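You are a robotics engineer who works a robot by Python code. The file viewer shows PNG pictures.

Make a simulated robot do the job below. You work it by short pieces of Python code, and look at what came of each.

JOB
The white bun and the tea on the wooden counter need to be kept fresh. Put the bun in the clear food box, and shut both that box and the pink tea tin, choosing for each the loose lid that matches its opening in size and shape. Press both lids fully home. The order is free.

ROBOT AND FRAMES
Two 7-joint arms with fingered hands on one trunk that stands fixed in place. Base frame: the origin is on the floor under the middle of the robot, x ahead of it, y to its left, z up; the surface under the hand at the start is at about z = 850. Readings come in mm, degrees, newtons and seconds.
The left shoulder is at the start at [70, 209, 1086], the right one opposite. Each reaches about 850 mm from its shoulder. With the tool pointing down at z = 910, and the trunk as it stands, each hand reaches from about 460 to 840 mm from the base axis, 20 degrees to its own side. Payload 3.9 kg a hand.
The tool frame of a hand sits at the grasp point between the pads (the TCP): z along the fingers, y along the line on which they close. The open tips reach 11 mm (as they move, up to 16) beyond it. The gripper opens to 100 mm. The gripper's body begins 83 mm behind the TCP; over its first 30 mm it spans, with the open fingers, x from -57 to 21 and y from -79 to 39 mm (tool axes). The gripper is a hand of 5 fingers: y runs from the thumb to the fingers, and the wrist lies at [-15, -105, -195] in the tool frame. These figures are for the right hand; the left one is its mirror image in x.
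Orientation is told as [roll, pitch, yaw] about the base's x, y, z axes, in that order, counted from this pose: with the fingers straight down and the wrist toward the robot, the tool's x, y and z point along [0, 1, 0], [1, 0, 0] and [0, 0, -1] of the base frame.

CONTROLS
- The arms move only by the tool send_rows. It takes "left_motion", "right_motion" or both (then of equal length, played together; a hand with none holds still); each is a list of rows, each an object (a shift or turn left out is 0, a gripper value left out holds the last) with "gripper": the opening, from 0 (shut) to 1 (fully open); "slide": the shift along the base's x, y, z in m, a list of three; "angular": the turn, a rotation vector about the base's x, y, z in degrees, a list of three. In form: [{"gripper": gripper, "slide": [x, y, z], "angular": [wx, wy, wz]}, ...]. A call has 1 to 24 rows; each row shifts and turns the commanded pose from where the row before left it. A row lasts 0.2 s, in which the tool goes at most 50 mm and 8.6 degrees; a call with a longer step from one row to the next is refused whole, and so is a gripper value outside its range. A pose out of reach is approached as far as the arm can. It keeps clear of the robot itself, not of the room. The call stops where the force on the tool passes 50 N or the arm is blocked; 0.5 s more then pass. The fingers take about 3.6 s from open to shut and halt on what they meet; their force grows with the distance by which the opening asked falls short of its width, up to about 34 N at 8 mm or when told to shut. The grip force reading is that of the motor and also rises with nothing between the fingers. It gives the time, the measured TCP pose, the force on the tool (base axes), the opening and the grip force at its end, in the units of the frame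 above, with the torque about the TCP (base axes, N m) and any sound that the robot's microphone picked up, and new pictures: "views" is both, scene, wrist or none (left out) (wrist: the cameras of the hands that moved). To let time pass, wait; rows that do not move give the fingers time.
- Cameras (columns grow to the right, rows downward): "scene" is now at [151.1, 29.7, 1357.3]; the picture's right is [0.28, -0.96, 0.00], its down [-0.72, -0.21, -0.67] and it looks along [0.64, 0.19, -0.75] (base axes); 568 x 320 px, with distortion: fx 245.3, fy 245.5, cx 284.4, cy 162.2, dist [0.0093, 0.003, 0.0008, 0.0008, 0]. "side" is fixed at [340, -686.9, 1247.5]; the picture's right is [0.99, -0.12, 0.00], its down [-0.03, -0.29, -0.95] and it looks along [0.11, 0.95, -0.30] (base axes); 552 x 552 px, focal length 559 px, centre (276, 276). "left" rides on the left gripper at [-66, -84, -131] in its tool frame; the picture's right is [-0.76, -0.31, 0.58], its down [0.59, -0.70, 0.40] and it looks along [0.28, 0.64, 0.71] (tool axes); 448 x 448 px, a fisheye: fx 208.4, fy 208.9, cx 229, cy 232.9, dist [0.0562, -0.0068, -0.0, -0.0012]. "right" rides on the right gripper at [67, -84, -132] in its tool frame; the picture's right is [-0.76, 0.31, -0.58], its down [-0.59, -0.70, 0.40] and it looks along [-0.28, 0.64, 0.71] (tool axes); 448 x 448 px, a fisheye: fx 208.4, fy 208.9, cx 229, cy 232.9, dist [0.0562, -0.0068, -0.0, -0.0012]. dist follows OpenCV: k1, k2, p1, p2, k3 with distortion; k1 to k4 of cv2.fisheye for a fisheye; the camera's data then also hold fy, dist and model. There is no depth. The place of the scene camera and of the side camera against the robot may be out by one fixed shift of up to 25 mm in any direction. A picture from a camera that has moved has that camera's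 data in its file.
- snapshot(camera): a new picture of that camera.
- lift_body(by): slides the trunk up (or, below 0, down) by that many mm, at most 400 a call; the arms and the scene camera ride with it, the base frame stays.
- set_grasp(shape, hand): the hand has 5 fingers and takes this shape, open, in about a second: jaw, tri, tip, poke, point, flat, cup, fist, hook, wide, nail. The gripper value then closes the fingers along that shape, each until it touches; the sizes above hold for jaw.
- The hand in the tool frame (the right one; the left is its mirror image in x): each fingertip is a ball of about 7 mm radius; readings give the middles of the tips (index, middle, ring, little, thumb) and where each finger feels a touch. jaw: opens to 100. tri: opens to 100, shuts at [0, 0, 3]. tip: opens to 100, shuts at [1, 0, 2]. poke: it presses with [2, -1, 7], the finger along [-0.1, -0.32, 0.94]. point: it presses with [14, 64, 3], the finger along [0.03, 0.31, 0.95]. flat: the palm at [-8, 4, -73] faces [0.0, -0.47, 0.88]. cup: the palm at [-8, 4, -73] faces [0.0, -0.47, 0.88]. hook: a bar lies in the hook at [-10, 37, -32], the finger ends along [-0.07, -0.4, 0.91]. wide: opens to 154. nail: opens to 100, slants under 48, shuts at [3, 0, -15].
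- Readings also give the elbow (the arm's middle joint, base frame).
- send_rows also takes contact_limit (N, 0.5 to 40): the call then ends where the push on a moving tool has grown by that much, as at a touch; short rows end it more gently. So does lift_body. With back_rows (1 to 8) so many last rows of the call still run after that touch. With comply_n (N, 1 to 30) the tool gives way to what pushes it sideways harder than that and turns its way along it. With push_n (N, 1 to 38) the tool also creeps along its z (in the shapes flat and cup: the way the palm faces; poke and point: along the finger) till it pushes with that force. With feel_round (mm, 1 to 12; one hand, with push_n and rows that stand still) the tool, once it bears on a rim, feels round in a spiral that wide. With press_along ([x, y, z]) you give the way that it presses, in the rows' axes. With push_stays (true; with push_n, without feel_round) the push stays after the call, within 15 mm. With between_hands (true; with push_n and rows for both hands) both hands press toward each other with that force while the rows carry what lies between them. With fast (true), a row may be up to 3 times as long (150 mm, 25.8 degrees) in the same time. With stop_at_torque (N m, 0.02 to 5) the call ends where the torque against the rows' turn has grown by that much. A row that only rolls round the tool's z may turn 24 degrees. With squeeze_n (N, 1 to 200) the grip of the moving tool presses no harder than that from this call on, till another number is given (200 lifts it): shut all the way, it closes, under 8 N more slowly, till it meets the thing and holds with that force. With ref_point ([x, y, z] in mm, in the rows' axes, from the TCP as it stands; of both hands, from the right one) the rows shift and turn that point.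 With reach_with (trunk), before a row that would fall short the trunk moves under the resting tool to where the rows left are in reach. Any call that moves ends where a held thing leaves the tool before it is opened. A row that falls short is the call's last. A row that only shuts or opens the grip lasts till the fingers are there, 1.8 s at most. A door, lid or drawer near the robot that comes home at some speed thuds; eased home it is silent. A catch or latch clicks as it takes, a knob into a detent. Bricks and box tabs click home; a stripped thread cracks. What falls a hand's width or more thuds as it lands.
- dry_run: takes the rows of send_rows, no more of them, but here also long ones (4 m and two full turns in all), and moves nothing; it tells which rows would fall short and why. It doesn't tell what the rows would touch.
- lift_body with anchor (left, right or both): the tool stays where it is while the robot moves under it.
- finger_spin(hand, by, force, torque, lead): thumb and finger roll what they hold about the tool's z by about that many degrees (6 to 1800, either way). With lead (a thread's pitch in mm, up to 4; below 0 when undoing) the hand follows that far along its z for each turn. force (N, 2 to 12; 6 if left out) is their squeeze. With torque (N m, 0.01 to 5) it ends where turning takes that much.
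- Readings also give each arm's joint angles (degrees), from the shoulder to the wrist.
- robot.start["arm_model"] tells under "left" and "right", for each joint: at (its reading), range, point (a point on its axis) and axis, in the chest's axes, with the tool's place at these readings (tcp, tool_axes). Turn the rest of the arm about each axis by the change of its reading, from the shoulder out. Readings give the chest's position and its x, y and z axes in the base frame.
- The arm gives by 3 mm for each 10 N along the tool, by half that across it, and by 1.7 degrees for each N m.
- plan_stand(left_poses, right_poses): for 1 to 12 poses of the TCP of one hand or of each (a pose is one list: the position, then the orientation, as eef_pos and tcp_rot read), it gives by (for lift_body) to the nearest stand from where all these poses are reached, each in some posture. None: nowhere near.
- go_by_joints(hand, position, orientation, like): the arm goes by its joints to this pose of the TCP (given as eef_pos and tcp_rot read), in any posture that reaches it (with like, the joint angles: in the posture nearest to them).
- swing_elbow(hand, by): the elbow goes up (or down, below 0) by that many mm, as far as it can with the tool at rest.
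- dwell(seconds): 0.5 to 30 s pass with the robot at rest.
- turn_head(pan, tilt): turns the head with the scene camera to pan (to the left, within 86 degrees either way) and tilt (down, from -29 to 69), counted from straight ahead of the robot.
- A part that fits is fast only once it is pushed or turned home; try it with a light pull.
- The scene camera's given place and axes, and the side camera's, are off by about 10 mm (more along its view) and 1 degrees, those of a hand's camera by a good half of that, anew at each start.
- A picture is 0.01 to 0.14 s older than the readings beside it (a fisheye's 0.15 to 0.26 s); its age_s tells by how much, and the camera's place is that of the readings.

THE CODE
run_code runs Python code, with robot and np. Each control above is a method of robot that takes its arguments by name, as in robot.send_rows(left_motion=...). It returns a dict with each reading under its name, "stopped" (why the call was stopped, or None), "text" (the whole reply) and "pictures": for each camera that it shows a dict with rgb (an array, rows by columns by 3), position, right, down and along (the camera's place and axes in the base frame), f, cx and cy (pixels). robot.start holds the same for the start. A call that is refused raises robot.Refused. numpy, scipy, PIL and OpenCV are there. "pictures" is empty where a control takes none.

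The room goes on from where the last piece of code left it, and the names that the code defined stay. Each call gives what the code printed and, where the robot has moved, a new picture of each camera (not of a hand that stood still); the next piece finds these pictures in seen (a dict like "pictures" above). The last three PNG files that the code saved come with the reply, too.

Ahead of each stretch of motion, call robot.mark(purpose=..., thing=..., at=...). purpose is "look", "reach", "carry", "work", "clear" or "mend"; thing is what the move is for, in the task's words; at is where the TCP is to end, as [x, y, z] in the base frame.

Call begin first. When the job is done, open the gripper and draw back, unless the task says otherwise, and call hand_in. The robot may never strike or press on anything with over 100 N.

Request:
begin()

```text
The code runs in /workdir/runs/start0.
time: 0.0
left_eef_pos: [405.5, 317.6, 1174.6]
left_tcp_rot: [0.0, 0.1, 10.8]
left_contact_force: [-1.1, 0.4, 0.3]
left_ft_torque: [-0.04, -0.03, -0.01]
left_grip_width: 99.6
left_grip_force: 0.1
left_shape: jaw
left_fingertips: [[-6.5, 55.1, 0.2], [11.6, 57.2, 4.2], [27.6, 58.2, 0.2], [42.3, 53.9, -20.8], [-0.5, -58.3, 2.8]]
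left_joint angles: [146.2, 80.7, 84.4, 117.0, -37.7, -132.2, 92.9]
left_elbow: [117.8, 487.1, 1147.4]
right_eef_pos: [576.2, -165.8, 1111.0]
right_tcp_rot: [0.0, 0.1, 10.9]
right_contact_force: [0.5, 0.3, 0.0]
right_ft_torque: [-0.03, -0.01, -0.02]
right_grip_width: 100.2
right_grip_force: 0.0
right_shape: jaw
right_fingertips: [[5.9, 54.5, 0.5], [-10.7, 57.5, 4.6], [-28.1, 56.6, -0.1], [-42.8, 53.7, -21.1], [0.1, -58.2, 3.2]]
right_joint angles: [149.8, 43.8, 49.4, 96.7, 90.7, 71.4, -167.3]
right_elbow: [198.2, -389.2, 1271.0]
trunk travel left (down, up): [-728.0, 112.0]
chest position: [-1.1, -0.5, 1086.2]
chest axes: [[1.0, 0.0, 0.0], [0.0, 1.0, 0.0], [0.0, 0.0, 1.0]]
head pan, tilt: [16.4, 48.3]
at 0 s; pictures: scene, right, left, side
```

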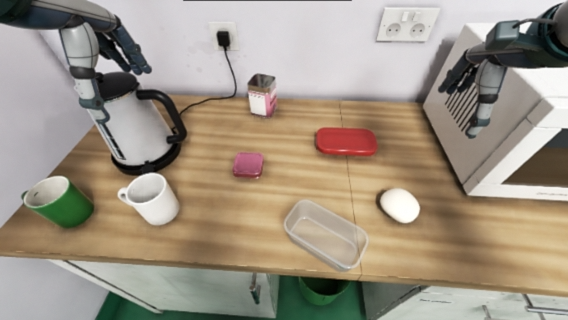

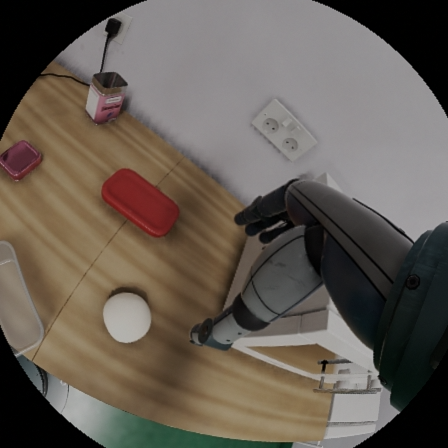

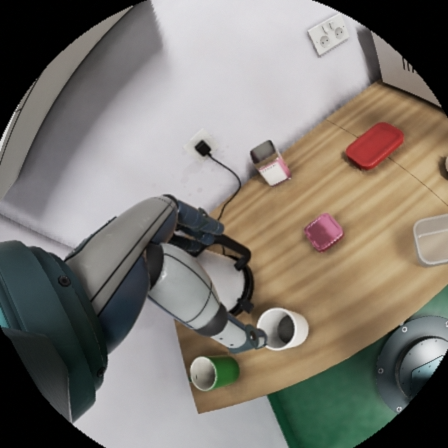

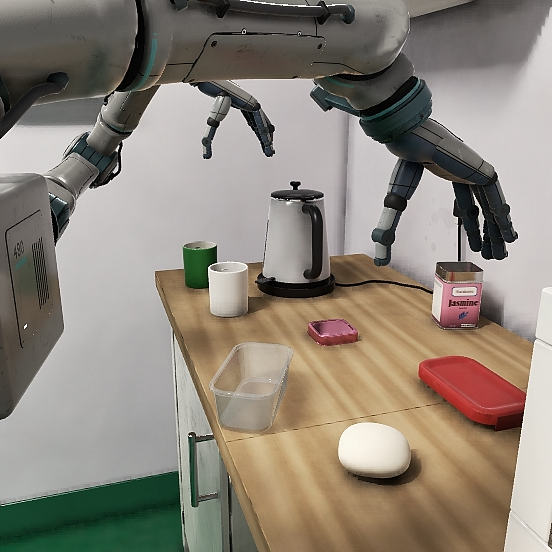

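```python
import numpy as np, cv2, json
from PIL import Image
S=robot.start
print(S.keys())
for k,v in S['pictures'].items():
    print(k,{a:(b if a!='rgb' else b.shape) for a,b in v.items()})
print(json.dumps(S['arm_model'],default=str)[:3000])
def crop(p,box,s,name):
    im=Image.fromarray(p['rgb']).crop(box)
    im=im.resize((im.width*s,im.height*s),Image.BICUBIC); im.save(name)
P0=S['pictures']
crop(P0['scene'],(200,50,440,290),5,'a.png')
crop(P0['side'],(190,240,550,500),4,'b.png')
```

```text
dict_keys(['stopped', 'text', 'time', 'left_eef_pos', 'left_tcp_rot', 'left_contact_force', 'left_ft_torque', 'left_grip_width', 'left_grip_force', 'left_shape', 'left_fingertips', 'left_joint angles', 'left_elbow', 'right_eef_pos', 'right_tcp_rot', 'right_contact_force', 'right_ft_torque', 'right_grip_width', 'right_grip_force', 'right_shape', 'right_fingertips', 'right_joint angles', 'right_elbow', 'trunk travel left (down, up)', 'chest position', 'chest axes', 'head pan, tilt', 'pictures', 'arm_model'])
scene {'position': array([ 151.1,   29.7, 1357.3]), 'right': array([ 0.2817, -0.9595,  0.    ]), 'down': array([-0.7159, -0.2102, -0.6659]), 'along': array([ 0.6389,  0.1876, -0.7461]), 'f': 245.3, 'cx': 284.4, 'cy': 162.2, 'fy': 245.5, 'dist': array([0.0093, 0.003 , 0.0008, 0.0008, 0.    ]), 'model': 'radial', 'age_s': 0.024, 'rgb': (320, 568, 3)}
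right {'position': array([ 477.7, -116. , 1241.8]), 'right': array([ 0.4423, -0.6862,  0.5775]), 'down': array([-0.5811, -0.7097, -0.3982]), 'along': array([ 0.6831, -0.1595, -0.7127]), 'f': 208.4, 'cx': 229.0, 'cy': 232.9, 'fy': 208.9, 'dist': array([ 0.0562, -0.0068, -0.    , -0.0012]), 'model': 'fisheye', 'age_s': 0.241, 'rgb': (448, 448, 3)}
left {'position': array([ 336.3,  237.1, 1306.8]), 'right': array([-0.1593, -0.8004, -0.578 ]), 'down': array([-0.8003,  0.4475, -0.399 ]), 'along': array([ 0.578 ,  0.399 , -0.7119]), 'f': 208.4, 'cx': 229.0, 'cy': 232.9, 'fy': 208.9, 'dist': array([ 0.0562, -0.0068, -0.    , -0.0012]), 'model': 'fisheye', 'age_s': 0.205, 'rgb': (448, 448, 3)}
side {'position': array([ 340. , -686.9, 1247.5]), 'right': array([ 0.9932, -0.1162,  0.    ]), 'down': array([-0.0345, -0.2947, -0.955 ]), 'along': array([ 0.111 ,  0.9485, -0.2967]), 'f': 558.9, 'cx': 276.0, 'cy': 276.0, 'age_s': 0.098, 'rgb': (552, 552, 3)}
{"left": {"at": [146.15, 80.71, 84.43, 117.0, -37.7, -132.18, 92.92], "range": [[-66.0, 170.0], [-23.0, 147.0], [-147.0, 147.0], [2.0, 144.0], [-164.0, 164.0], [-164.0, 164.0], [-172.0, 172.0]], "point": [[70.0, 139.5, 0.0], [70.0, 208.7, 0.0], [77.8, 294.0, 11.6], [114.5, 488.3, 61.2], [181.2, 448.5, 141.7], [300.0, 313.1, 283.2], [332.5, 319.3, 239.3]], "axis": [[0.0, -1.0, 0.0], [-0.8305, 0.0, 0.557], [-0.0899, -0.9869, -0.1341], [0.7733, 0.0157, -0.6339], [-0.5184, 0.5912, -0.6178], [-0.9824, -0.142, -0.1211], [-0.5913, -0.1125, 0.7985]], "slides": [false, false, false, false, false, false, false], "tcp": [406.2, 318.0, 88.2], "tool_axes": [[-0.1869, 0.9824, 0.0], [0.9824, 0.1869, 0.0002], [0.0001, 0.0, -1.0]]}, "right": {"at": [149.77, 43.79, 49.4, 96.7, 90.75, 71.45, -167.3], "range": [[-66.0, 170.0], [-23.0, 147.0], [-147.0, 147.0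], [2.0, 144.0], [-164.0, 164.0], [-164.0, 164.0], [-172.0, 172.0]], "point": [[70.0, -139.5, 0.0], [70.0, -208.7, 0.0], [101.4, -268.6, 53.9], [199.3, -391.9, 183.5], [296.8, -343.0, 208.0], [475.2, -199.8, 220.0], [507.7, -193.6, 176.1]], "axis": [[0.0, -1.0, 0.0], [0.864, 0.0, -0.5035], [0.3635, -0.692, 0.6237], [-0.4292, 0.4698, 0.7714], [0.7788, 0.625, 0.0527], [-0.0114, 0.8577, -0.514], [0.5914, 0.1124, -0.7985]], "slides": [false, false, false, false, false, false, false], "tcp": [575.8, -165.4, 25.1], "tool_axes": [[-0.1868, 0.9824, 0.0], [0.9824, 0.1868, 0.0002], [0.0002, 0.0, -1.0]]}}
at 0 s; pictures: a.png, b.png
```

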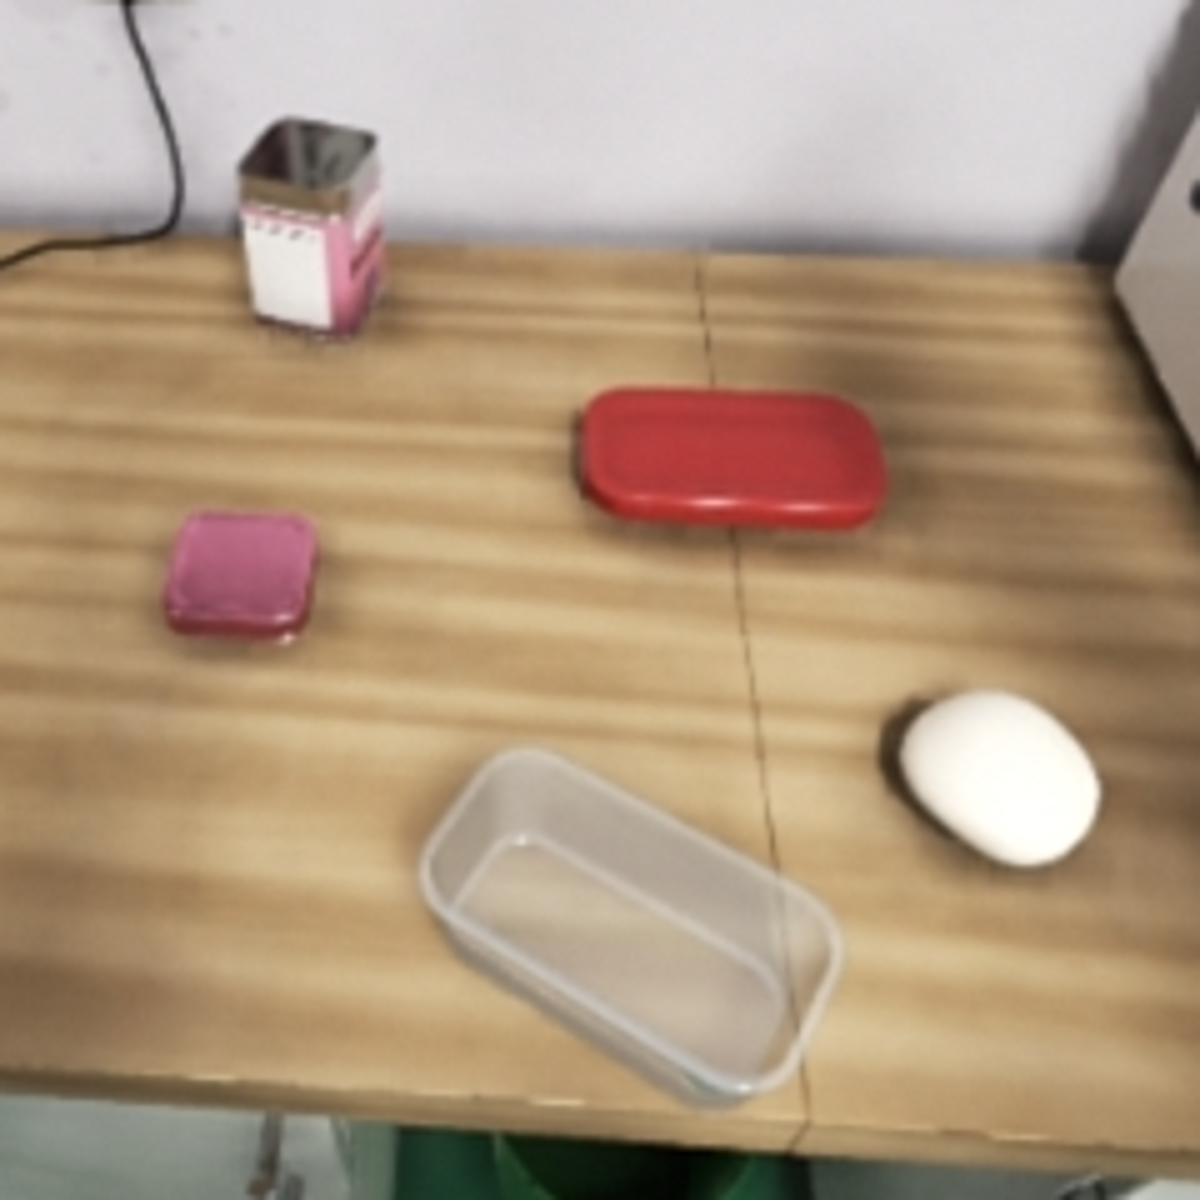

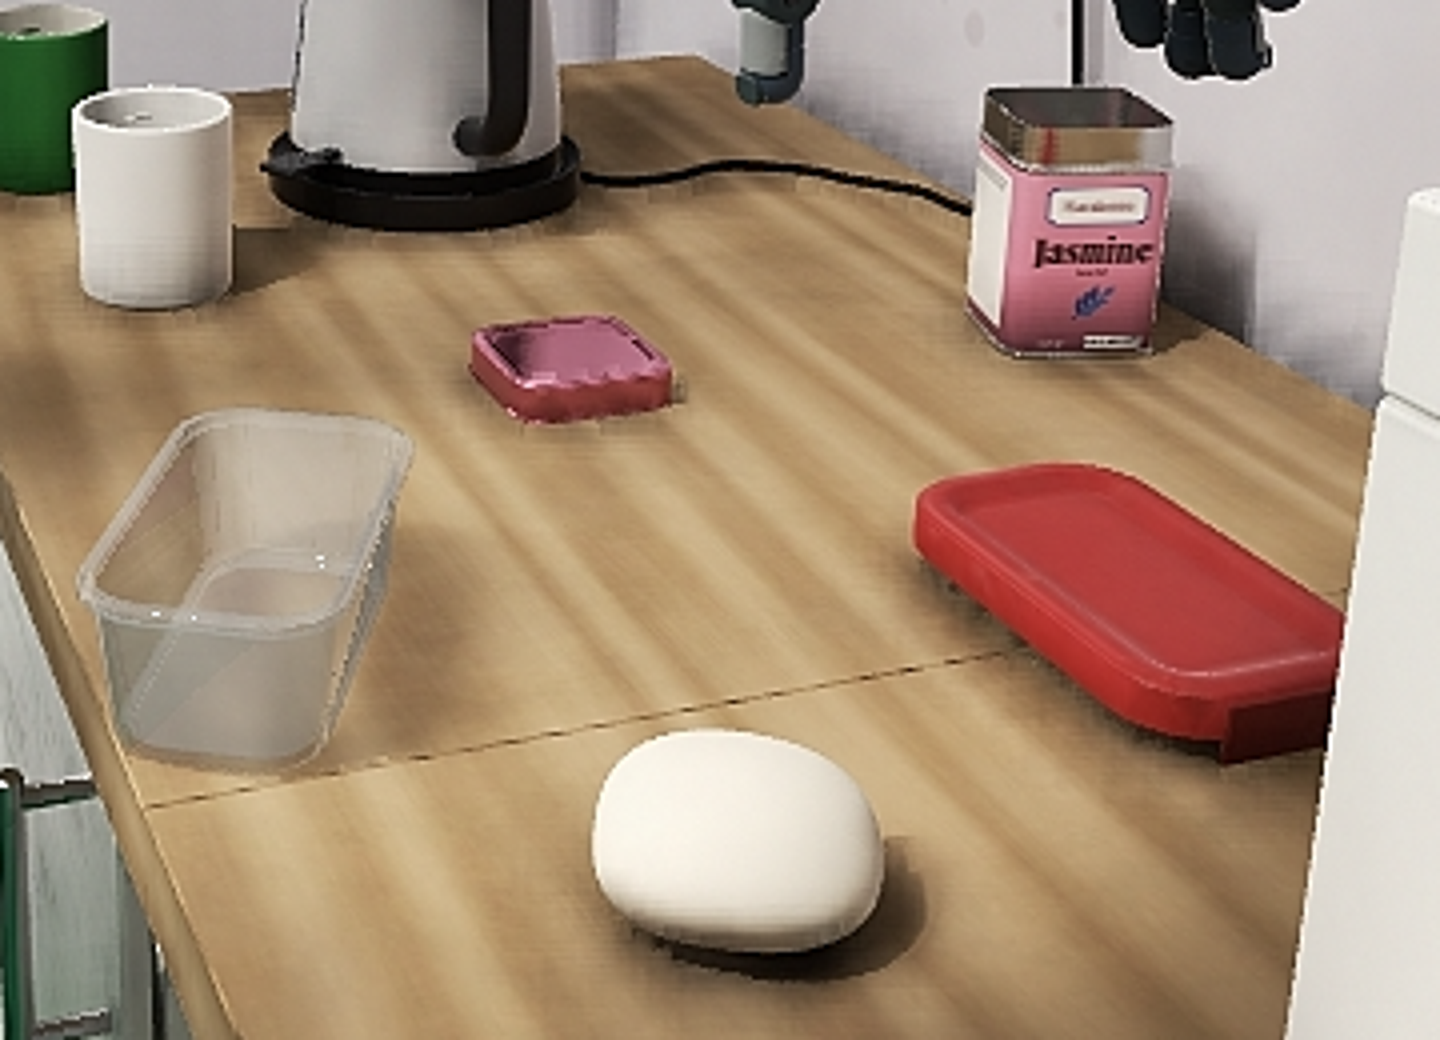

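```python
def Rcam(p): 
    R=np.array([p['right'],p['down'],p['along']],float); u,s,vt=np.linalg.svd(R); return u@vt
def Kof(p): return np.array([[p['f'],0,p['cx']],[0,p.get('fy',p['f']),p['cy']],[0,0,1.]])
def proj(p,X):
    X=np.atleast_2d(np.array(X,float)); c=(X-p['position'])@Rcam(p).T
    K=Kof(p); m=p.get('model')
    if m=='fisheye':
        r=np.hypot(c[:,0],c[:,1]); th=np.arctan2(r,c[:,2]); k=p['dist']
        td=th*(1+k[0]*th**2+k[1]*th**4+k[2]*th**6+k[3]*th**8)
        x=c[:,0]/np.maximum(r,1e-9)*td; y=c[:,1]/np.maximum(r,1e-9)*td
    else:
        x=c[:,0]/c[:,2]; y=c[:,1]/c[:,2]
        if m=='radial':
            k=p['dist']; r2=x*x+y*y; f=1+k[0]*r2+k[1]*r2*r2+k[4]*r2**3
            x,y=x*f+2*k[2]*x*y+k[3]*(r2+2*x*x), y*f+k[2]*(r2+2*y*y)+2*k[3]*x*y
    return np.stack([K[0,0]*x+K[0,2],K[1,1]*y+K[1,2]],1)
def ray(p,uv):
    uv=np.atleast_2d(np.array(uv,float)); K=Kof(p); m=p.get('model')
    x=(uv[:,0]-K[0,2])/K[0,0]; y=(uv[:,1]-K[1,2])/K[1,1]
    if m=='fisheye':
        td=np.hypot(x,y); th=td.copy(); k=p['dist']
        for i in range(30): th=td/(1+k[0]*th**2+k[1]*th**4+k[2]*th**6+k[3]*th**8)
        d=np.stack([x/td*np.sin(th),y/td*np.sin(th),np.cos(th)],1)
    else:
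        if m=='radial':
            n=cv2.undistortPoints(uv.reshape(-1,1,2),K,np.array(p['dist'])).reshape(-1,2); x,y=n[:,0],n[:,1]
        d=np.stack([x,y,np.ones_like(x)],1); d/=np.linalg.norm(d,axis=1)[:,None]
    return d@Rcam(p)
def onz(p,uv,z):
    d=ray(p,uv); t=(z-p['position'][2])/d[:,2]; return p['position']+d*t[:,None]
def tri(obs):
    A=np.zeros((3,3));b=np.zeros(3)
    for p,uv in obs:
        d=ray(p,uv)[0]; M=np.eye(3)-np.outer(d,d); A+=M; b+=M@p['position']
    X=np.linalg.solve(A,b)
    return X,[np.round(proj(p,X)[0]-uv,1) for p,uv in obs]
np.set_printoptions(precision=1,suppress=True,linewidth=150)
def crop(p,box,s,name,gam=1.0):
    a=p['rgb']
    if gam!=1: a=(255*(a/255.)**gam).astype(np.uint8)
    im=Image.fromarray(a).crop(box)
    im=im.resize((im.width*s,im.height*s),Image.BICUBIC); im.save(name)
crop(P0['right'],(0,50,240,390),4,'a.png',0.7)
crop(P0['left'],(228,100,448,290),6,'b.png',0.8)
```

```text
at 0 s; pictures: a.png, b.png
```

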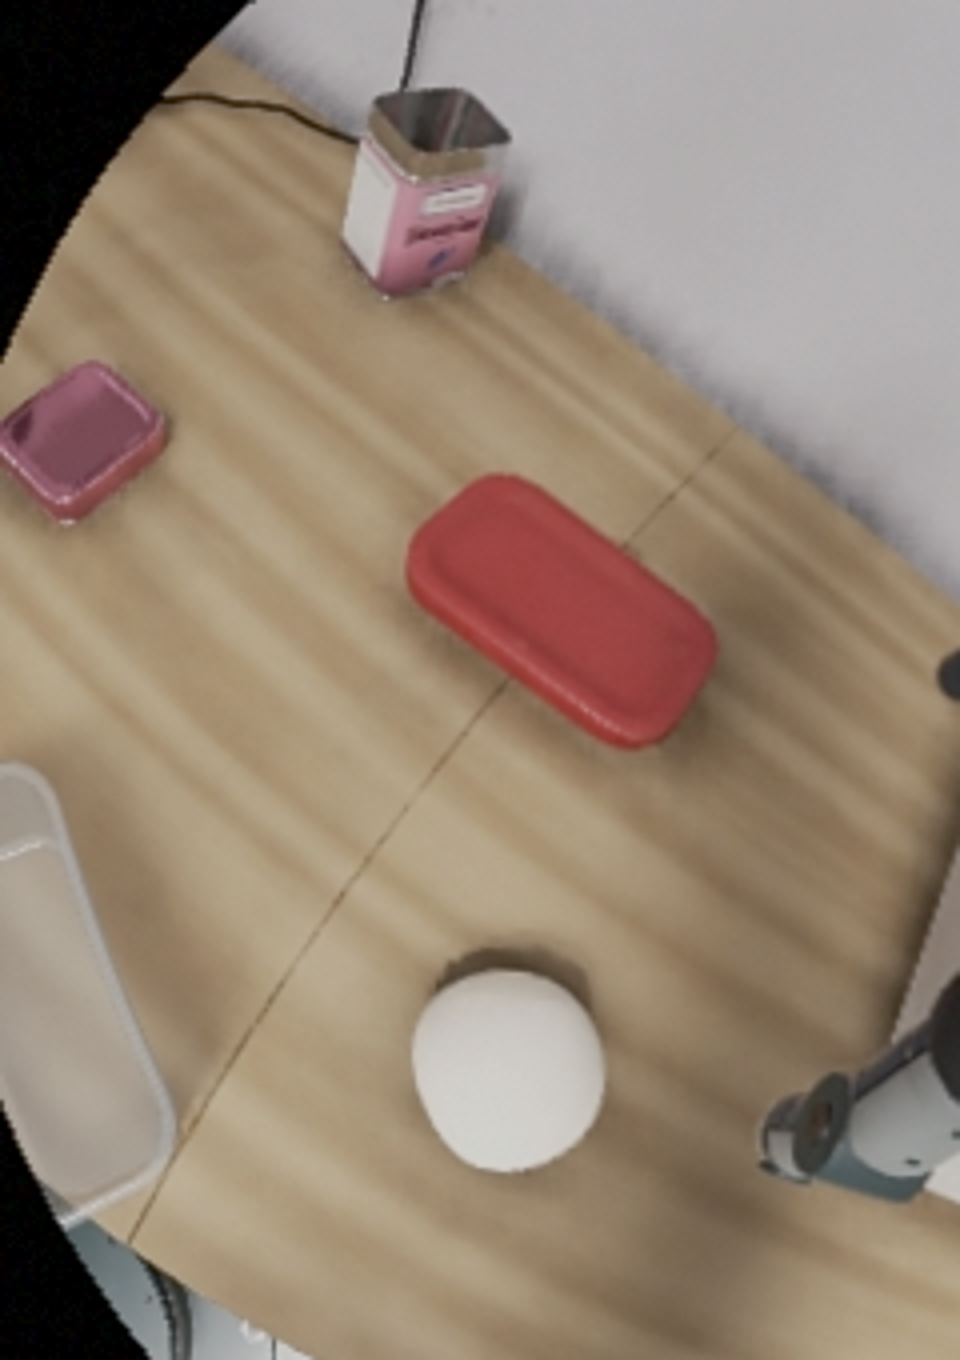

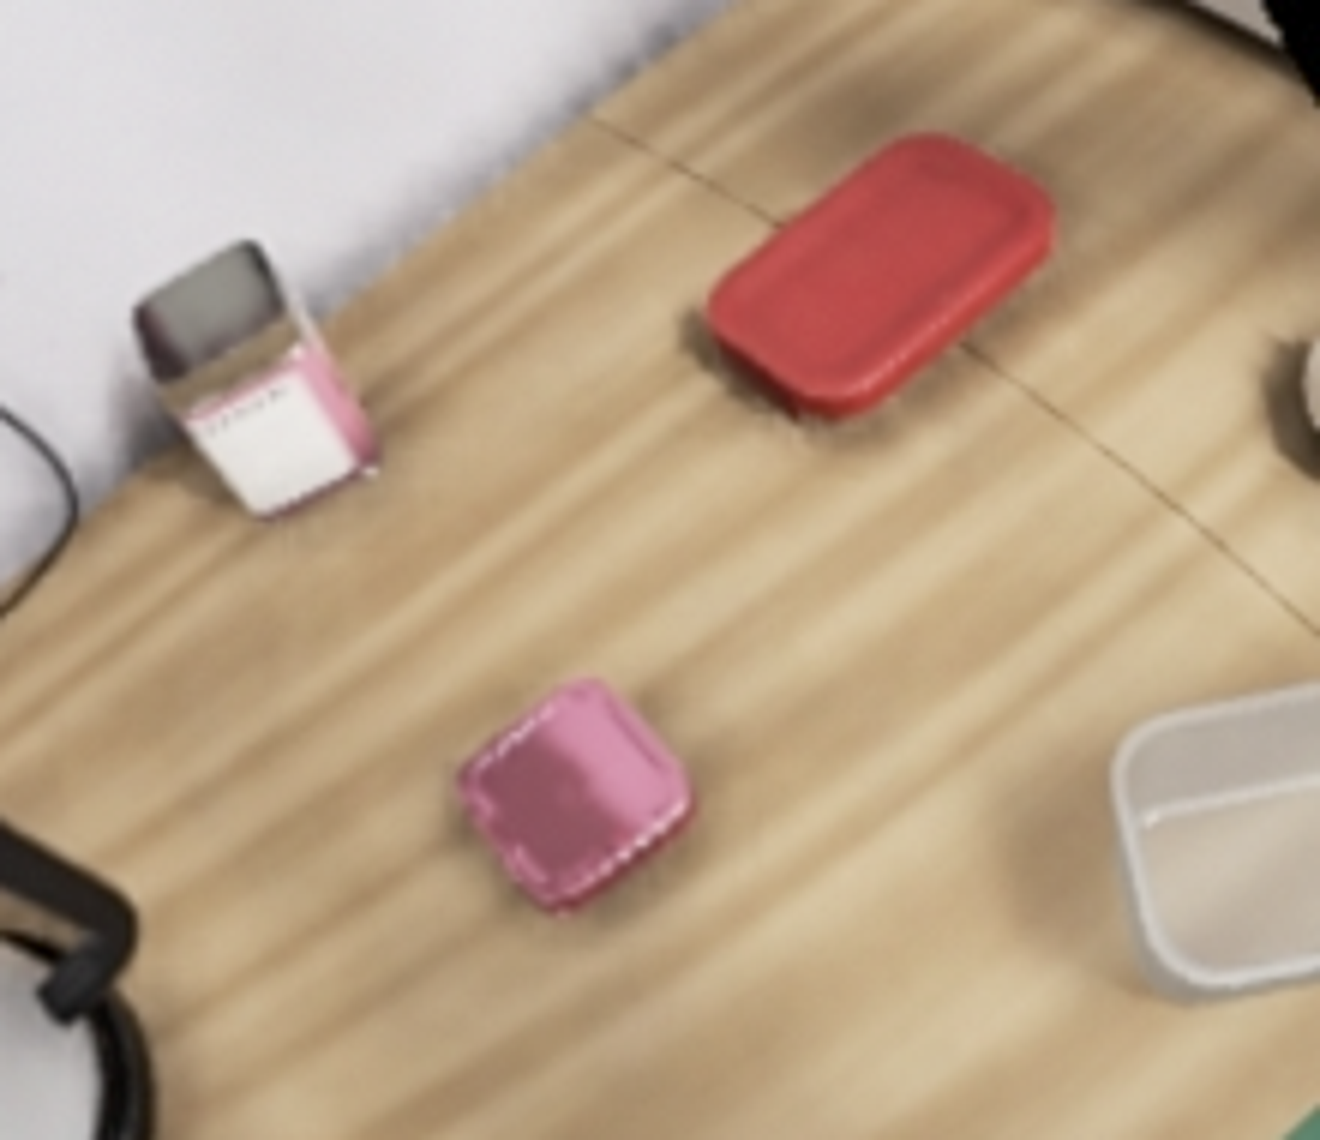

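```python
obs={
'tin':dict(scene=(261.8,81.2),side=(459.5,267),right=(110.2,79.8),left=(263.2,151.7)),
'plid':dict(scene=(248.4,163.4),side=(332.8,327.5),right=(20,158),left=(323.8,231.3)),
'rlid':dict(scene=(346.6,139.2),right=(141.2,201.2),left=(374.7,144.2)),
'seamw':dict(scene=(339.4,100.4),right=(183.8,158),left=(326.7,119.7)),
'seamf':dict(scene=(361.6,274),side=(227,442),right=(33.2,360)),
'bun':dict(scene=(400,205.6),side=(374.5,450.5),right=(127,317.5))}
for k,o in obs.items():
    print(k,*tri([(P0[c],np.array(uv)-0.5) for c,uv in o.items()]))
    if 'left' in o: print('   hands',*tri([(P0[c],np.array(o[c])-0.5) for c in ('left','right')]))
for c in ('scene','right','left','side'):
    for k in ('seamw','seamf'):
        if c in obs[k]: print(c,k,onz(P0[c],np.array(obs[k][c])-.5,850))
```

```text
tin [811.3 286.9 953.7] [array([ 3.8, -0.6]), array([ 3.6, -2.4]), array([-4.2,  0.6]), array([-1.5,  2.6])]
   hands [816.8 280.  956.7] [array([-0.4, -0.6]), array([-0.5,  0.7])]
plid [562.  247.2 853.1] [array([ 3. , -2.2]), array([ 4.6, -0. ]), array([-3.7,  1. ]), array([-0.5,  4.2])]
   hands [569.5 241.6 856.2] [array([0., 0.]), array([ 0., -0.])]
rlid [726.2   0.3 853.7] [array([1.6, 0.1]), array([-0.7, -1.1]), array([-0.5,  0.8])]
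   hands [726.6  -2.4 853.8] [array([0.2, 0.3]), array([ 0.2, -0.4])]
seamw [942.6  45.4 839.2] [array([2.6, 0.6]), array([-1.3, -1.4]), array([-1.1,  0.5])]
   hands [944.4  40.3 837.3] [array([-0., -0.]), array([-0.,  0.])]
seamf [355.  -73.9 834.8] [array([ 0.5, -1.1]), array([4.9, 3.2]), array([-4.5,  2.1])]
bun [ 525.  -143.9  860.6] [array([ 1. , -0.3]), array([5.6, 0.5]), array([-4.3,  1.6])]
scene seamw [[927.1  54.3 850. ]]
scene seamf [[346.7 -70.  850. ]]
right seamw [[929.9  35.5 850. ]]
right seamf [[368.1 -78.7 850. ]]
left seamw [[927.9  45.7 850. ]]
side seamf [[348.8 -89.1 850. ]]
at 0 s; pictures: none, as the robot has not moved
```

```python
from scipy.optimize import least_squares
from scipy.spatial.transform import Rotation as Rot
def corr(p,d):
    # d: shift (cam axes, mm), rotvec (cam axes, deg)
    R=Rcam(p); q=dict(p); q['position']=p['position']+np.array(d[:3])@R
    R2=Rot.from_rotvec(np.radians(d[3:6])).as_matrix().T@R
    q['right'],q['down'],q['along']=R2; return q
cams=['scene','side','left','right']
sig={'scene':[10,10,14,1,1,1],'side':[10,10,14,1,1,1],'left':[4,4,5,.5,.5,.5],'right':[4,4,5,.5,.5,.5]}
names=list(obs)
X0=np.array([tri([(P0[c],np.array(uv)-0.5) for c,uv in obs[k].items()])[0] for k in names])
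def res(x):
    D={c:x[6*i:6*i+6] for i,c in enumerate(cams)}; X=x[24:].reshape(-1,3); r=[]
    C={c:corr(P0[c],D[c]) for c in cams}
    for c in cams: r+=list(D[c]/sig[c])
    for k,Xk in zip(names,X):
        for c,uv in obs[k].items(): r+=list((proj(C[c],Xk)[0]-(np.array(uv)-.5))/0.6)
    r.append((X[3,2]-X[4,2])/0.5)
    return np.array(r)
s=least_squares(res,np.r_[np.zeros(24),X0.ravel()])
D={c:s.x[6*i:6*i+6] for i,c in enumerate(cams)}
print(D); print(dict(zip(names,s.x[24:].reshape(-1,3)))); print(s.cost)
C0={c:corr(P0[c],D[c]) for c in cams}
def top(p,z,xr,yr,s=4,grid=20):
    xs=np.arange(xr[1],xr[0],-1/s); ys=np.arange(yr[1],yr[0],-1/s)
    Y,X=np.meshgrid(ys,xs); uv=proj(p,np.stack([X.ravel(),Y.ravel(),np.full(X.size,z)],1)).astype(np.float32)
    im=cv2.remap(p['rgb'],uv[:,0].reshape(X.shape),uv[:,1].reshape(X.shape),cv2.INTER_CUBIC)
    if grid:
        for x in range(int(np.ceil(xr[0]/grid))*grid,int(xr[1]),grid):
            r=int((xr[1]-x)*s); cv2.putText(im,str(x),(0,r),0,0.4,(0,0,255),1)
            for y in range(int(np.ceil(yr[0]/grid))*grid,int(yr[1]),grid):
                cv2.circle(im,(int((yr[1]-y)*s),r),1,(0,0,255),-1)
        for y in range(int(np.ceil(yr[0]/grid))*grid,int(yr[1]),grid): cv2.putText(im,str(y),(int((yr[1]-y)*s)-10,10),0,0.4,(0,0,255),1)
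    return im
Image.fromarray(top(C0['scene'],838,(250,1000),(-450,700),1.2,50)).save('a.png')
```

```text
{'scene': array([ 13.9, -10.9,  12.5,  -0.5,   0. ,   1.2]), 'side': array([ 3.5,  7. , -2.9,  0.1,  0.6, -0.8]), 'left': array([-0.9,  1.7, -3.8, -0.1,  0.2,  0. ]), 'right': array([-1.9, -0.6,  0.2, -0.3,  0.2, -0.3])}
{'tin': array([818.9, 280.4, 950.5]), 'plid': array([568.6, 241.3, 850.4]), 'rlid': array([723.8,  -5.3, 854.6]), 'seamw': array([945.2,  38.4, 833.7]), 'seamf': array([362.4, -78.7, 833.6]), 'bun': array([ 530.9, -149.2,  857.9])}
8.400413000229968
at 0 s; pictures: a.png
```

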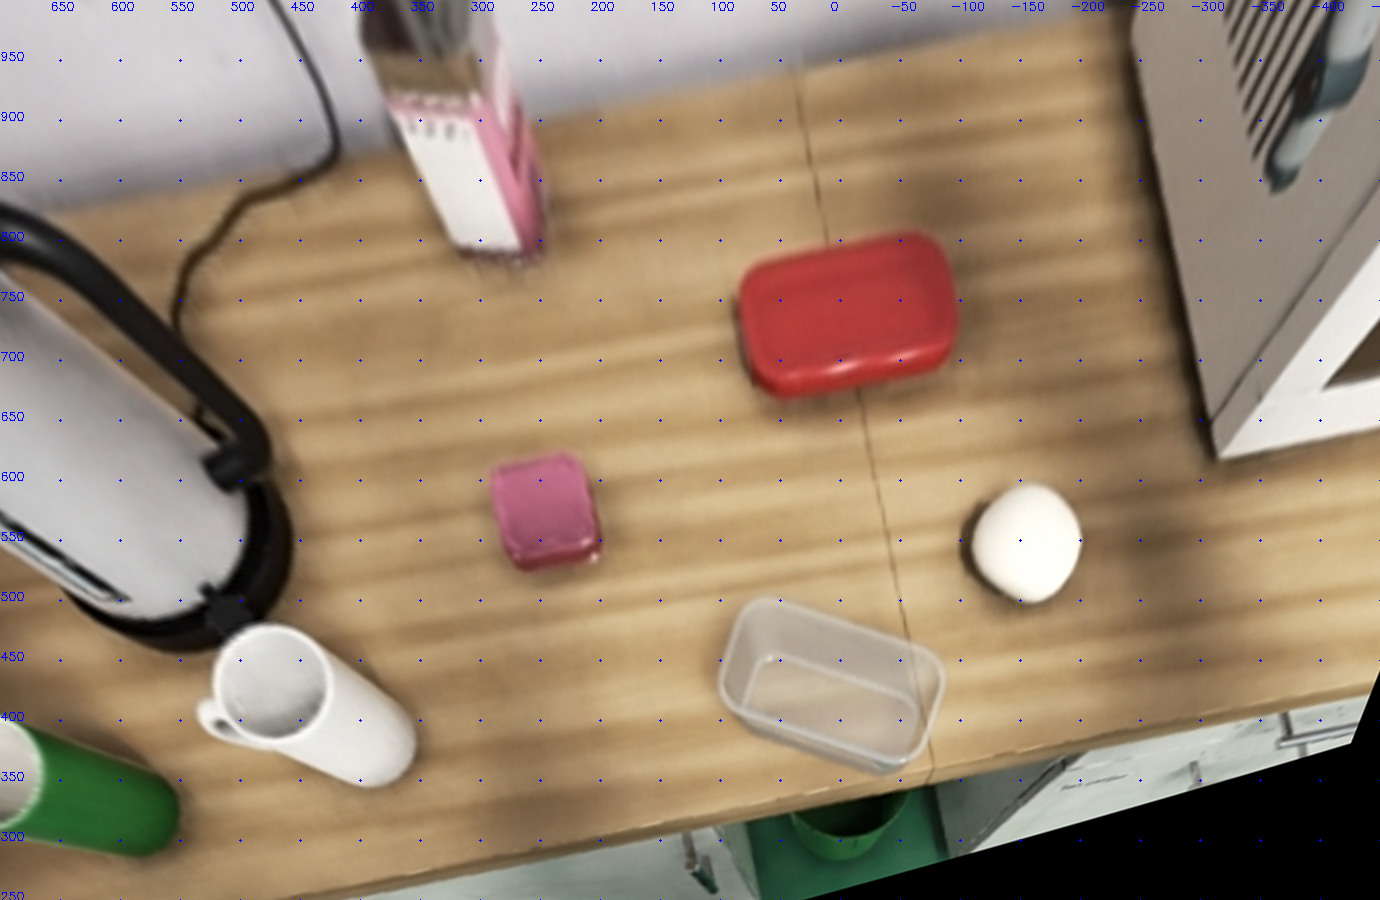

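```python
def rr(m,n=200,z=None,grow=0):
    cx,cy,zz,yaw,L,W,r=m; L+=2*grow; W+=2*grow; r+=grow
    if z is not None: zz=z
    pts=[]
    cs=[(L/2-r,W/2-r),(-L/2+r,W/2-r),(-L/2+r,-W/2+r),(L/2-r,-W/2+r)]
    for i,c in enumerate(cs):
        for a in np.linspace(i*90,i*90+90,12): pts.append((c[0]+r*np.cos(np.radians(a)),c[1]+r*np.sin(np.radians(a))))
    pts=np.array(pts+[pts[0]]); d=np.r_[0,np.cumsum(np.linalg.norm(np.diff(pts,axis=0),axis=1))]
    t=np.linspace(0,d[-1],n,endpoint=False); q=np.stack([np.interp(t,d,pts[:,0]),np.interp(t,d,pts[:,1])],1)
    c,s_=np.cos(np.radians(yaw)),np.sin(np.radians(yaw))
    return np.stack([cx+c*q[:,0]-s_*q[:,1],cy+s_*q[:,0]+c*q[:,1],np.full(n,zz)],1)
def sdf(m,X):
    cx,cy,zz,yaw,L,W,r=m; c,s_=np.cos(np.radians(yaw)),np.sin(np.radians(yaw))
    dx,dy=X[:,0]-cx,X[:,1]-cy; a=np.abs(c*dx+s_*dy)-(L/2-r); b=np.abs(-s_*dx+c*dy)-(W/2-r)
    return np.hypot(np.maximum(a,0),np.maximum(b,0))+np.minimum(np.maximum(a,b),0)-r
def cp(pts,o,s): return np.array(pts,float)/s+np.array(o)-0.5
def overlay(p,box,s,curves,name=None,gam=1.0):
    a=p['rgb']
    if gam!=1: a=(255*(a/255.)**gam).astype(np.uint8)
    im=Image.fromarray(a).crop(box); im=np.array(im.resize((im.width*s,im.height*s),Image.BICUBIC))
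    cols=[(0,255,0),(0,0,255),(0,255,255),(255,255,0),(255,0,255)]
    for i,X in enumerate(curves):
        uv=(proj(p,X)+0.5-np.array(box[:2]))*s
        for u in uv:
            if abs(u).max()<1e4: cv2.circle(im,(int(u[0]),int(u[1])),1,cols[i%5],-1)
    if name: Image.fromarray(im).save(name)
    return im
bs=cp([(525,746),(497,754),(470,790),(440,832),(420,868),(425,897),(450,922),(550,988),(650,1053),(715,1093),(750,1096),(790,1072),(820,1010),(842,955),(835,918),(800,888),(700,832),(600,775),(560,752)],(200,50),5)
bd=cp([(240,407),(195,412),(150,470),(110,530),(78,585),(100,606),(170,620),(250,632),(300,628),(340,603),(375,530),(412,445),(395,424),(330,413)],(190,240),4)
def fit(m0,sets):
    f=lambda m: np.concatenate([sdf(m,onz(p,uv,m[2])) for p,uv in sets])
    s=least_squares(f,m0); return s.x,np.std(s.fun)
box,e=fit([410,10,890,72,160,90,20],[(C0['scene'],bs),(C0['side'],bd)]); print(box,e)
rl=[724,-5,855,101,170,98,24]; pl=[568.6,241.3,850.4,11,76,76,12]; tn=[819,280,950,-8,72,72,10]
cv=[rr(box),rr(rl),rr(pl,80),rr(tn,80)]
overlay(C0['scene'],(200,50,440,290),5,cv,'a.png')
overlay(C0['side'],(190,240,550,500),4,cv,'b.png')
a=overlay(C0['right'],(0,50,240,390),3,cv,None,.7); b=overlay(C0['left'],(228,100,448,304),5,cv,None,.8)
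Image.fromarray(np.hstack([a,b])).save('c.png')
```

```text
[404.1   8.3 893.7  70.5 163.4  90.7  24.6] 1.3644836394618587
at 0 s; pictures: a.png, b.png, c.png
```

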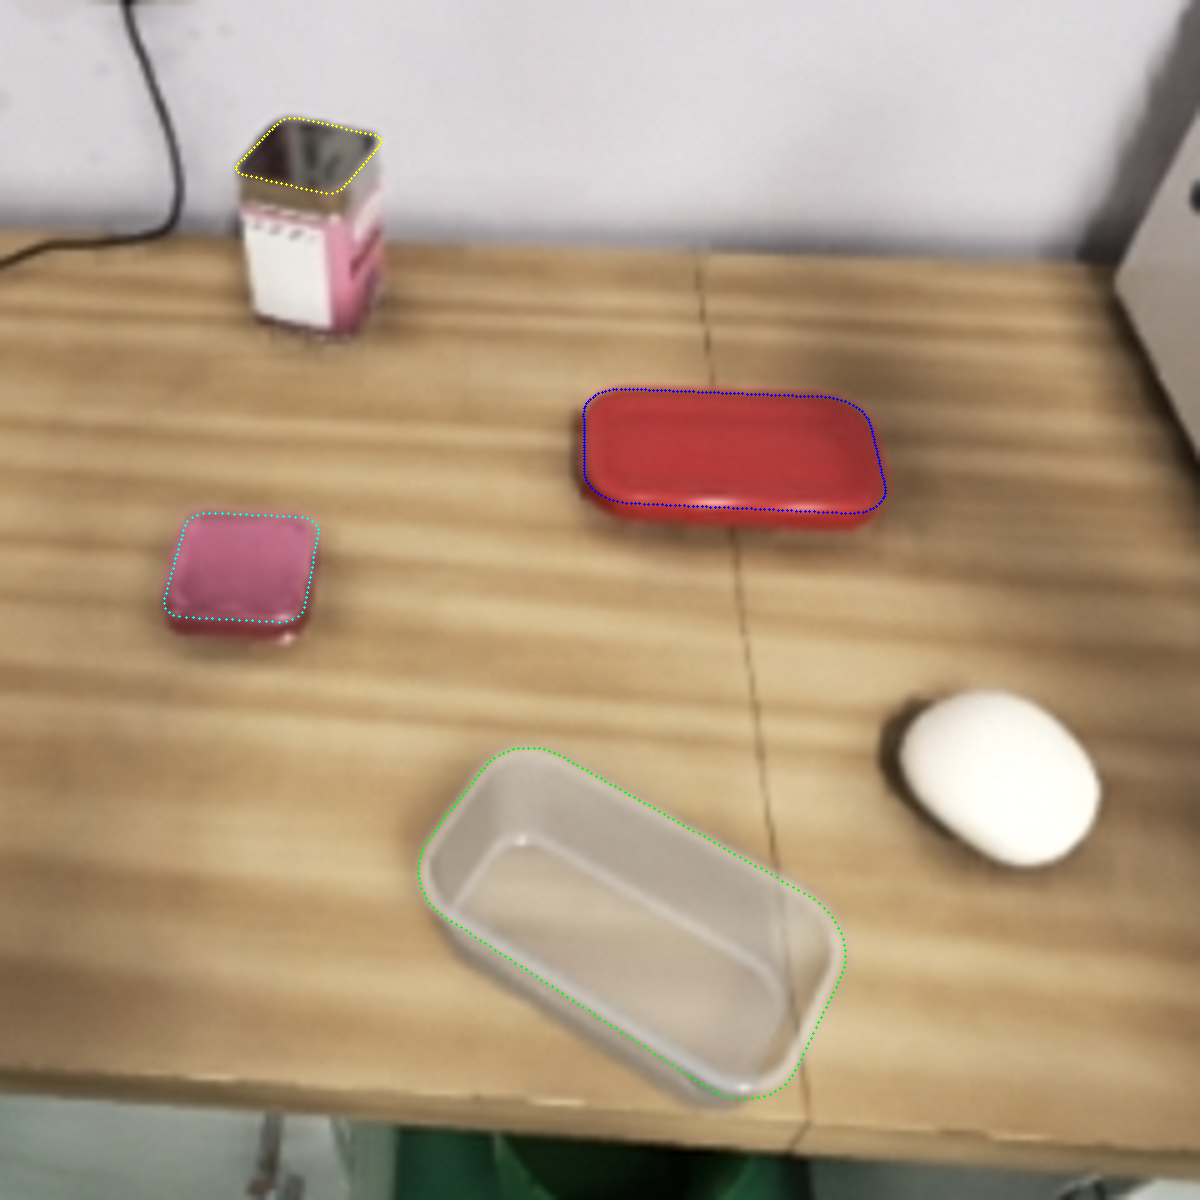

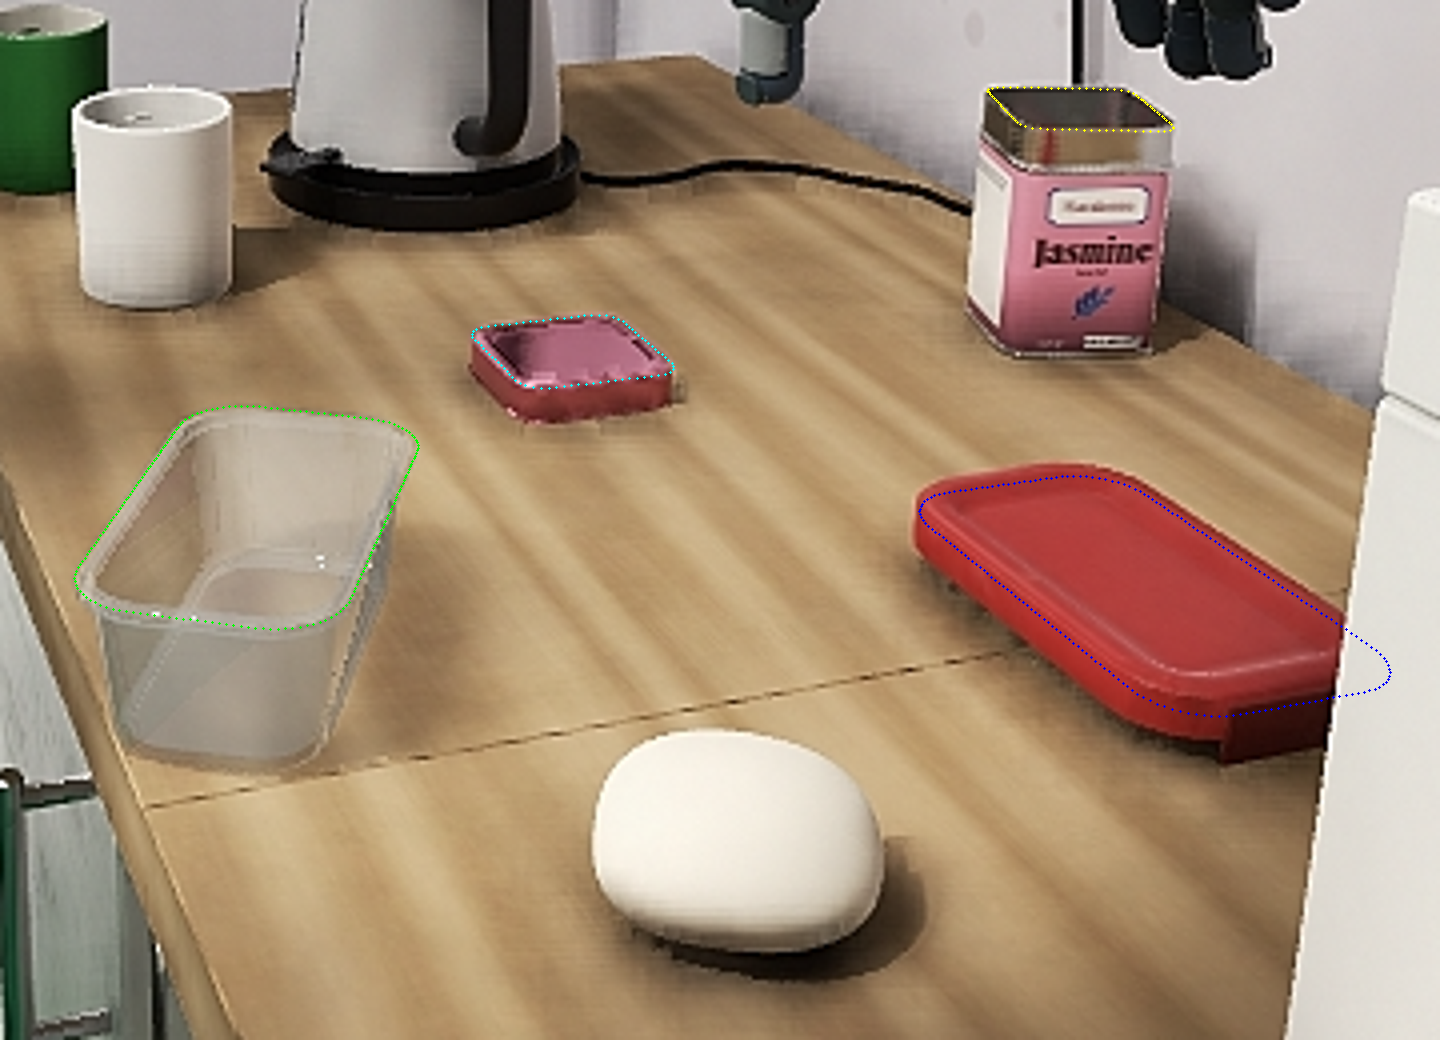

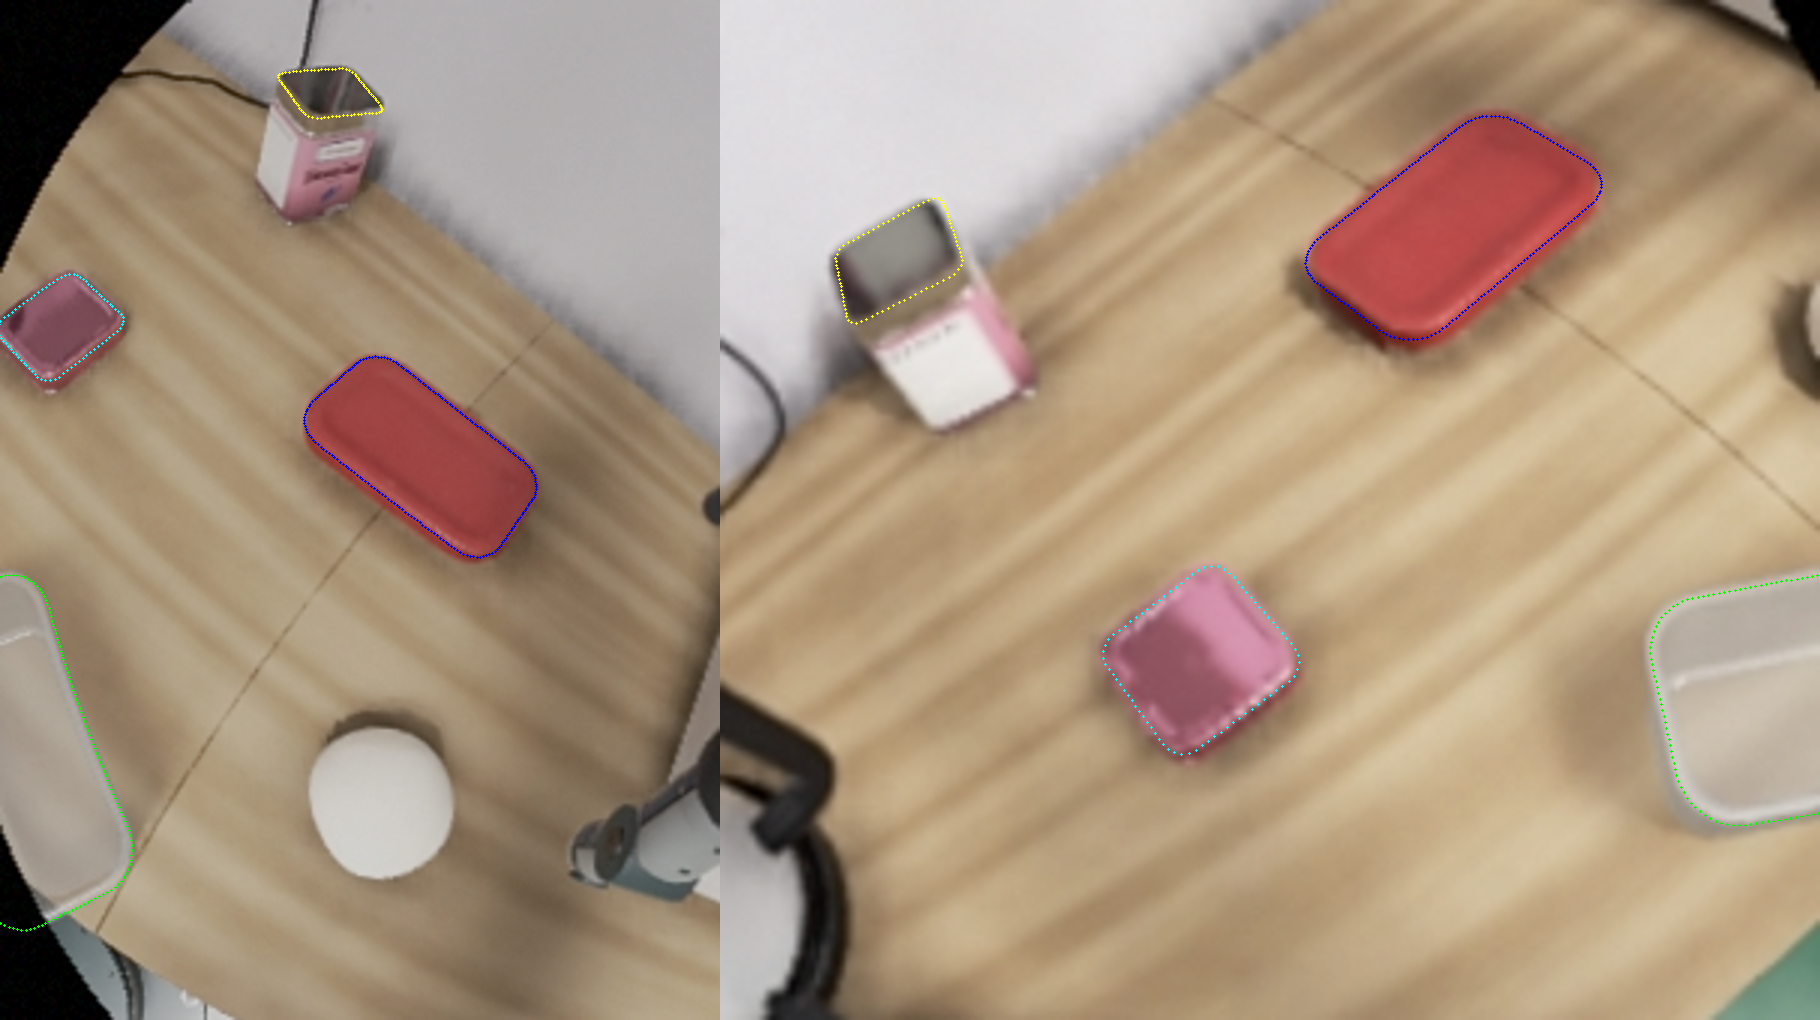

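```python
def bunmask(p,box,s=6):
    im=np.array(Image.fromarray(p['rgb']).crop(box).resize(((box[2]-box[0])*s,(box[3]-box[1])*s),Image.BICUBIC)).astype(float)
    return im
outs={}
ims=[]
for c,bx,th in [('scene',(370,180,430,235),175),('right',(95,285,160,350),125),('side',(330,412,420,490),None)]:
    im=bunmask(P0[c],bx)
    if th: m=im[...,2]>th
    else: m=(im[...,2]/(im[...,0]+1)>0.72)&(im[...,0]>90)
    m=cv2.morphologyEx(m.astype(np.uint8),cv2.MORPH_OPEN,np.ones((9,9),np.uint8))
    cs,_=cv2.findContours(m,cv2.RETR_EXTERNAL,cv2.CHAIN_APPROX_NONE); ct=max(cs,key=cv2.contourArea)[:,0]
    outs[c]=(ct+0.5)/6-0.5+np.array(bx[:2])
    im=im.astype(np.uint8).copy(); cv2.polylines(im,[ct],True,(255,0,0),1); ims.append(cv2.resize(im,(500,int(500*im.shape[0]/im.shape[1]))))
def sup(m):
    cx,cy,cz,yaw,a,b,c,e1,e2=m
    u,v=np.meshgrid(np.linspace(-np.pi,np.pi,90),np.linspace(-np.pi/2,np.pi/2,45))
    f=lambda t,e: np.sign(t)*np.abs(t)**e
    x=a*f(np.cos(v),e1)*f(np.cos(u),e2); y=b*f(np.cos(v),e1)*f(np.sin(u),e2); z=c*f(np.sin(v),e1)
    R=Rot.from_euler('z',yaw,degrees=True).as_matrix()
    return np.stack([x.ravel(),y.ravel(),z.ravel()],1)@R.T+[cx,cy,cz]
ang=np.linspace(0,2*np.pi,36,endpoint=False); dirs=np.stack([np.cos(ang),np.sin(ang)])
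def rb(x):
    X=sup(x[:9]); r=[]
    for i,c in enumerate(outs):
        r+=list(((proj(C0[c],X)+x[9+2*i:11+2*i])@dirs).max(0)-(outs[c]@dirs).max(0))
    return np.r_[r,x[9:]*0.5]
for y0 in (0,45,90,135):
    s=least_squares(rb,np.r_[531,-149,858,y0,42,36,23,.8,.8,np.zeros(6)]); print(np.round(s.x,2).tolist(),s.cost)
bun=s.x[:9]
H=max(i.shape[0] for i in ims); Image.fromarray(np.hstack([np.pad(i,((0,H-i.shape[0]),(0,0),(0,0))) for i in ims])).save('a.png')
Image.fromarray(np.hstack([top(C0['scene'],836,(330,510),(-100,110),4),top(C0['scene'],894,(330,510),(-100,110),4)])).save('b.png')
```

```text
[531.67, -150.07, 858.52, -16.35, 41.59, 40.35, 19.1, 0.85, 0.87, -0.05, -0.14, -0.37, 0.4, -1.54, -2.52] 49.552078908273174
[532.79, -149.85, 857.57, 24.88, 43.48, 42.16, 14.51, 0.61, 1.1, 0.16, 0.05, -0.71, 0.94, -2.26, -3.13] 49.33319484423386
[531.72, -150.08, 858.43, 72.73, 40.38, 41.58, 19.16, 0.86, 0.87, -0.04, -0.15, -0.38, 0.42, -1.58, -2.59] 49.54113495685678
[532.8, -149.87, 857.55, 114.65, 42.19, 43.51, 14.67, 0.62, 1.1, 0.16, 0.05, -0.72, 0.94, -2.27, -3.15] 49.29965578233891
at 0 s; pictures: a.png, b.png
```

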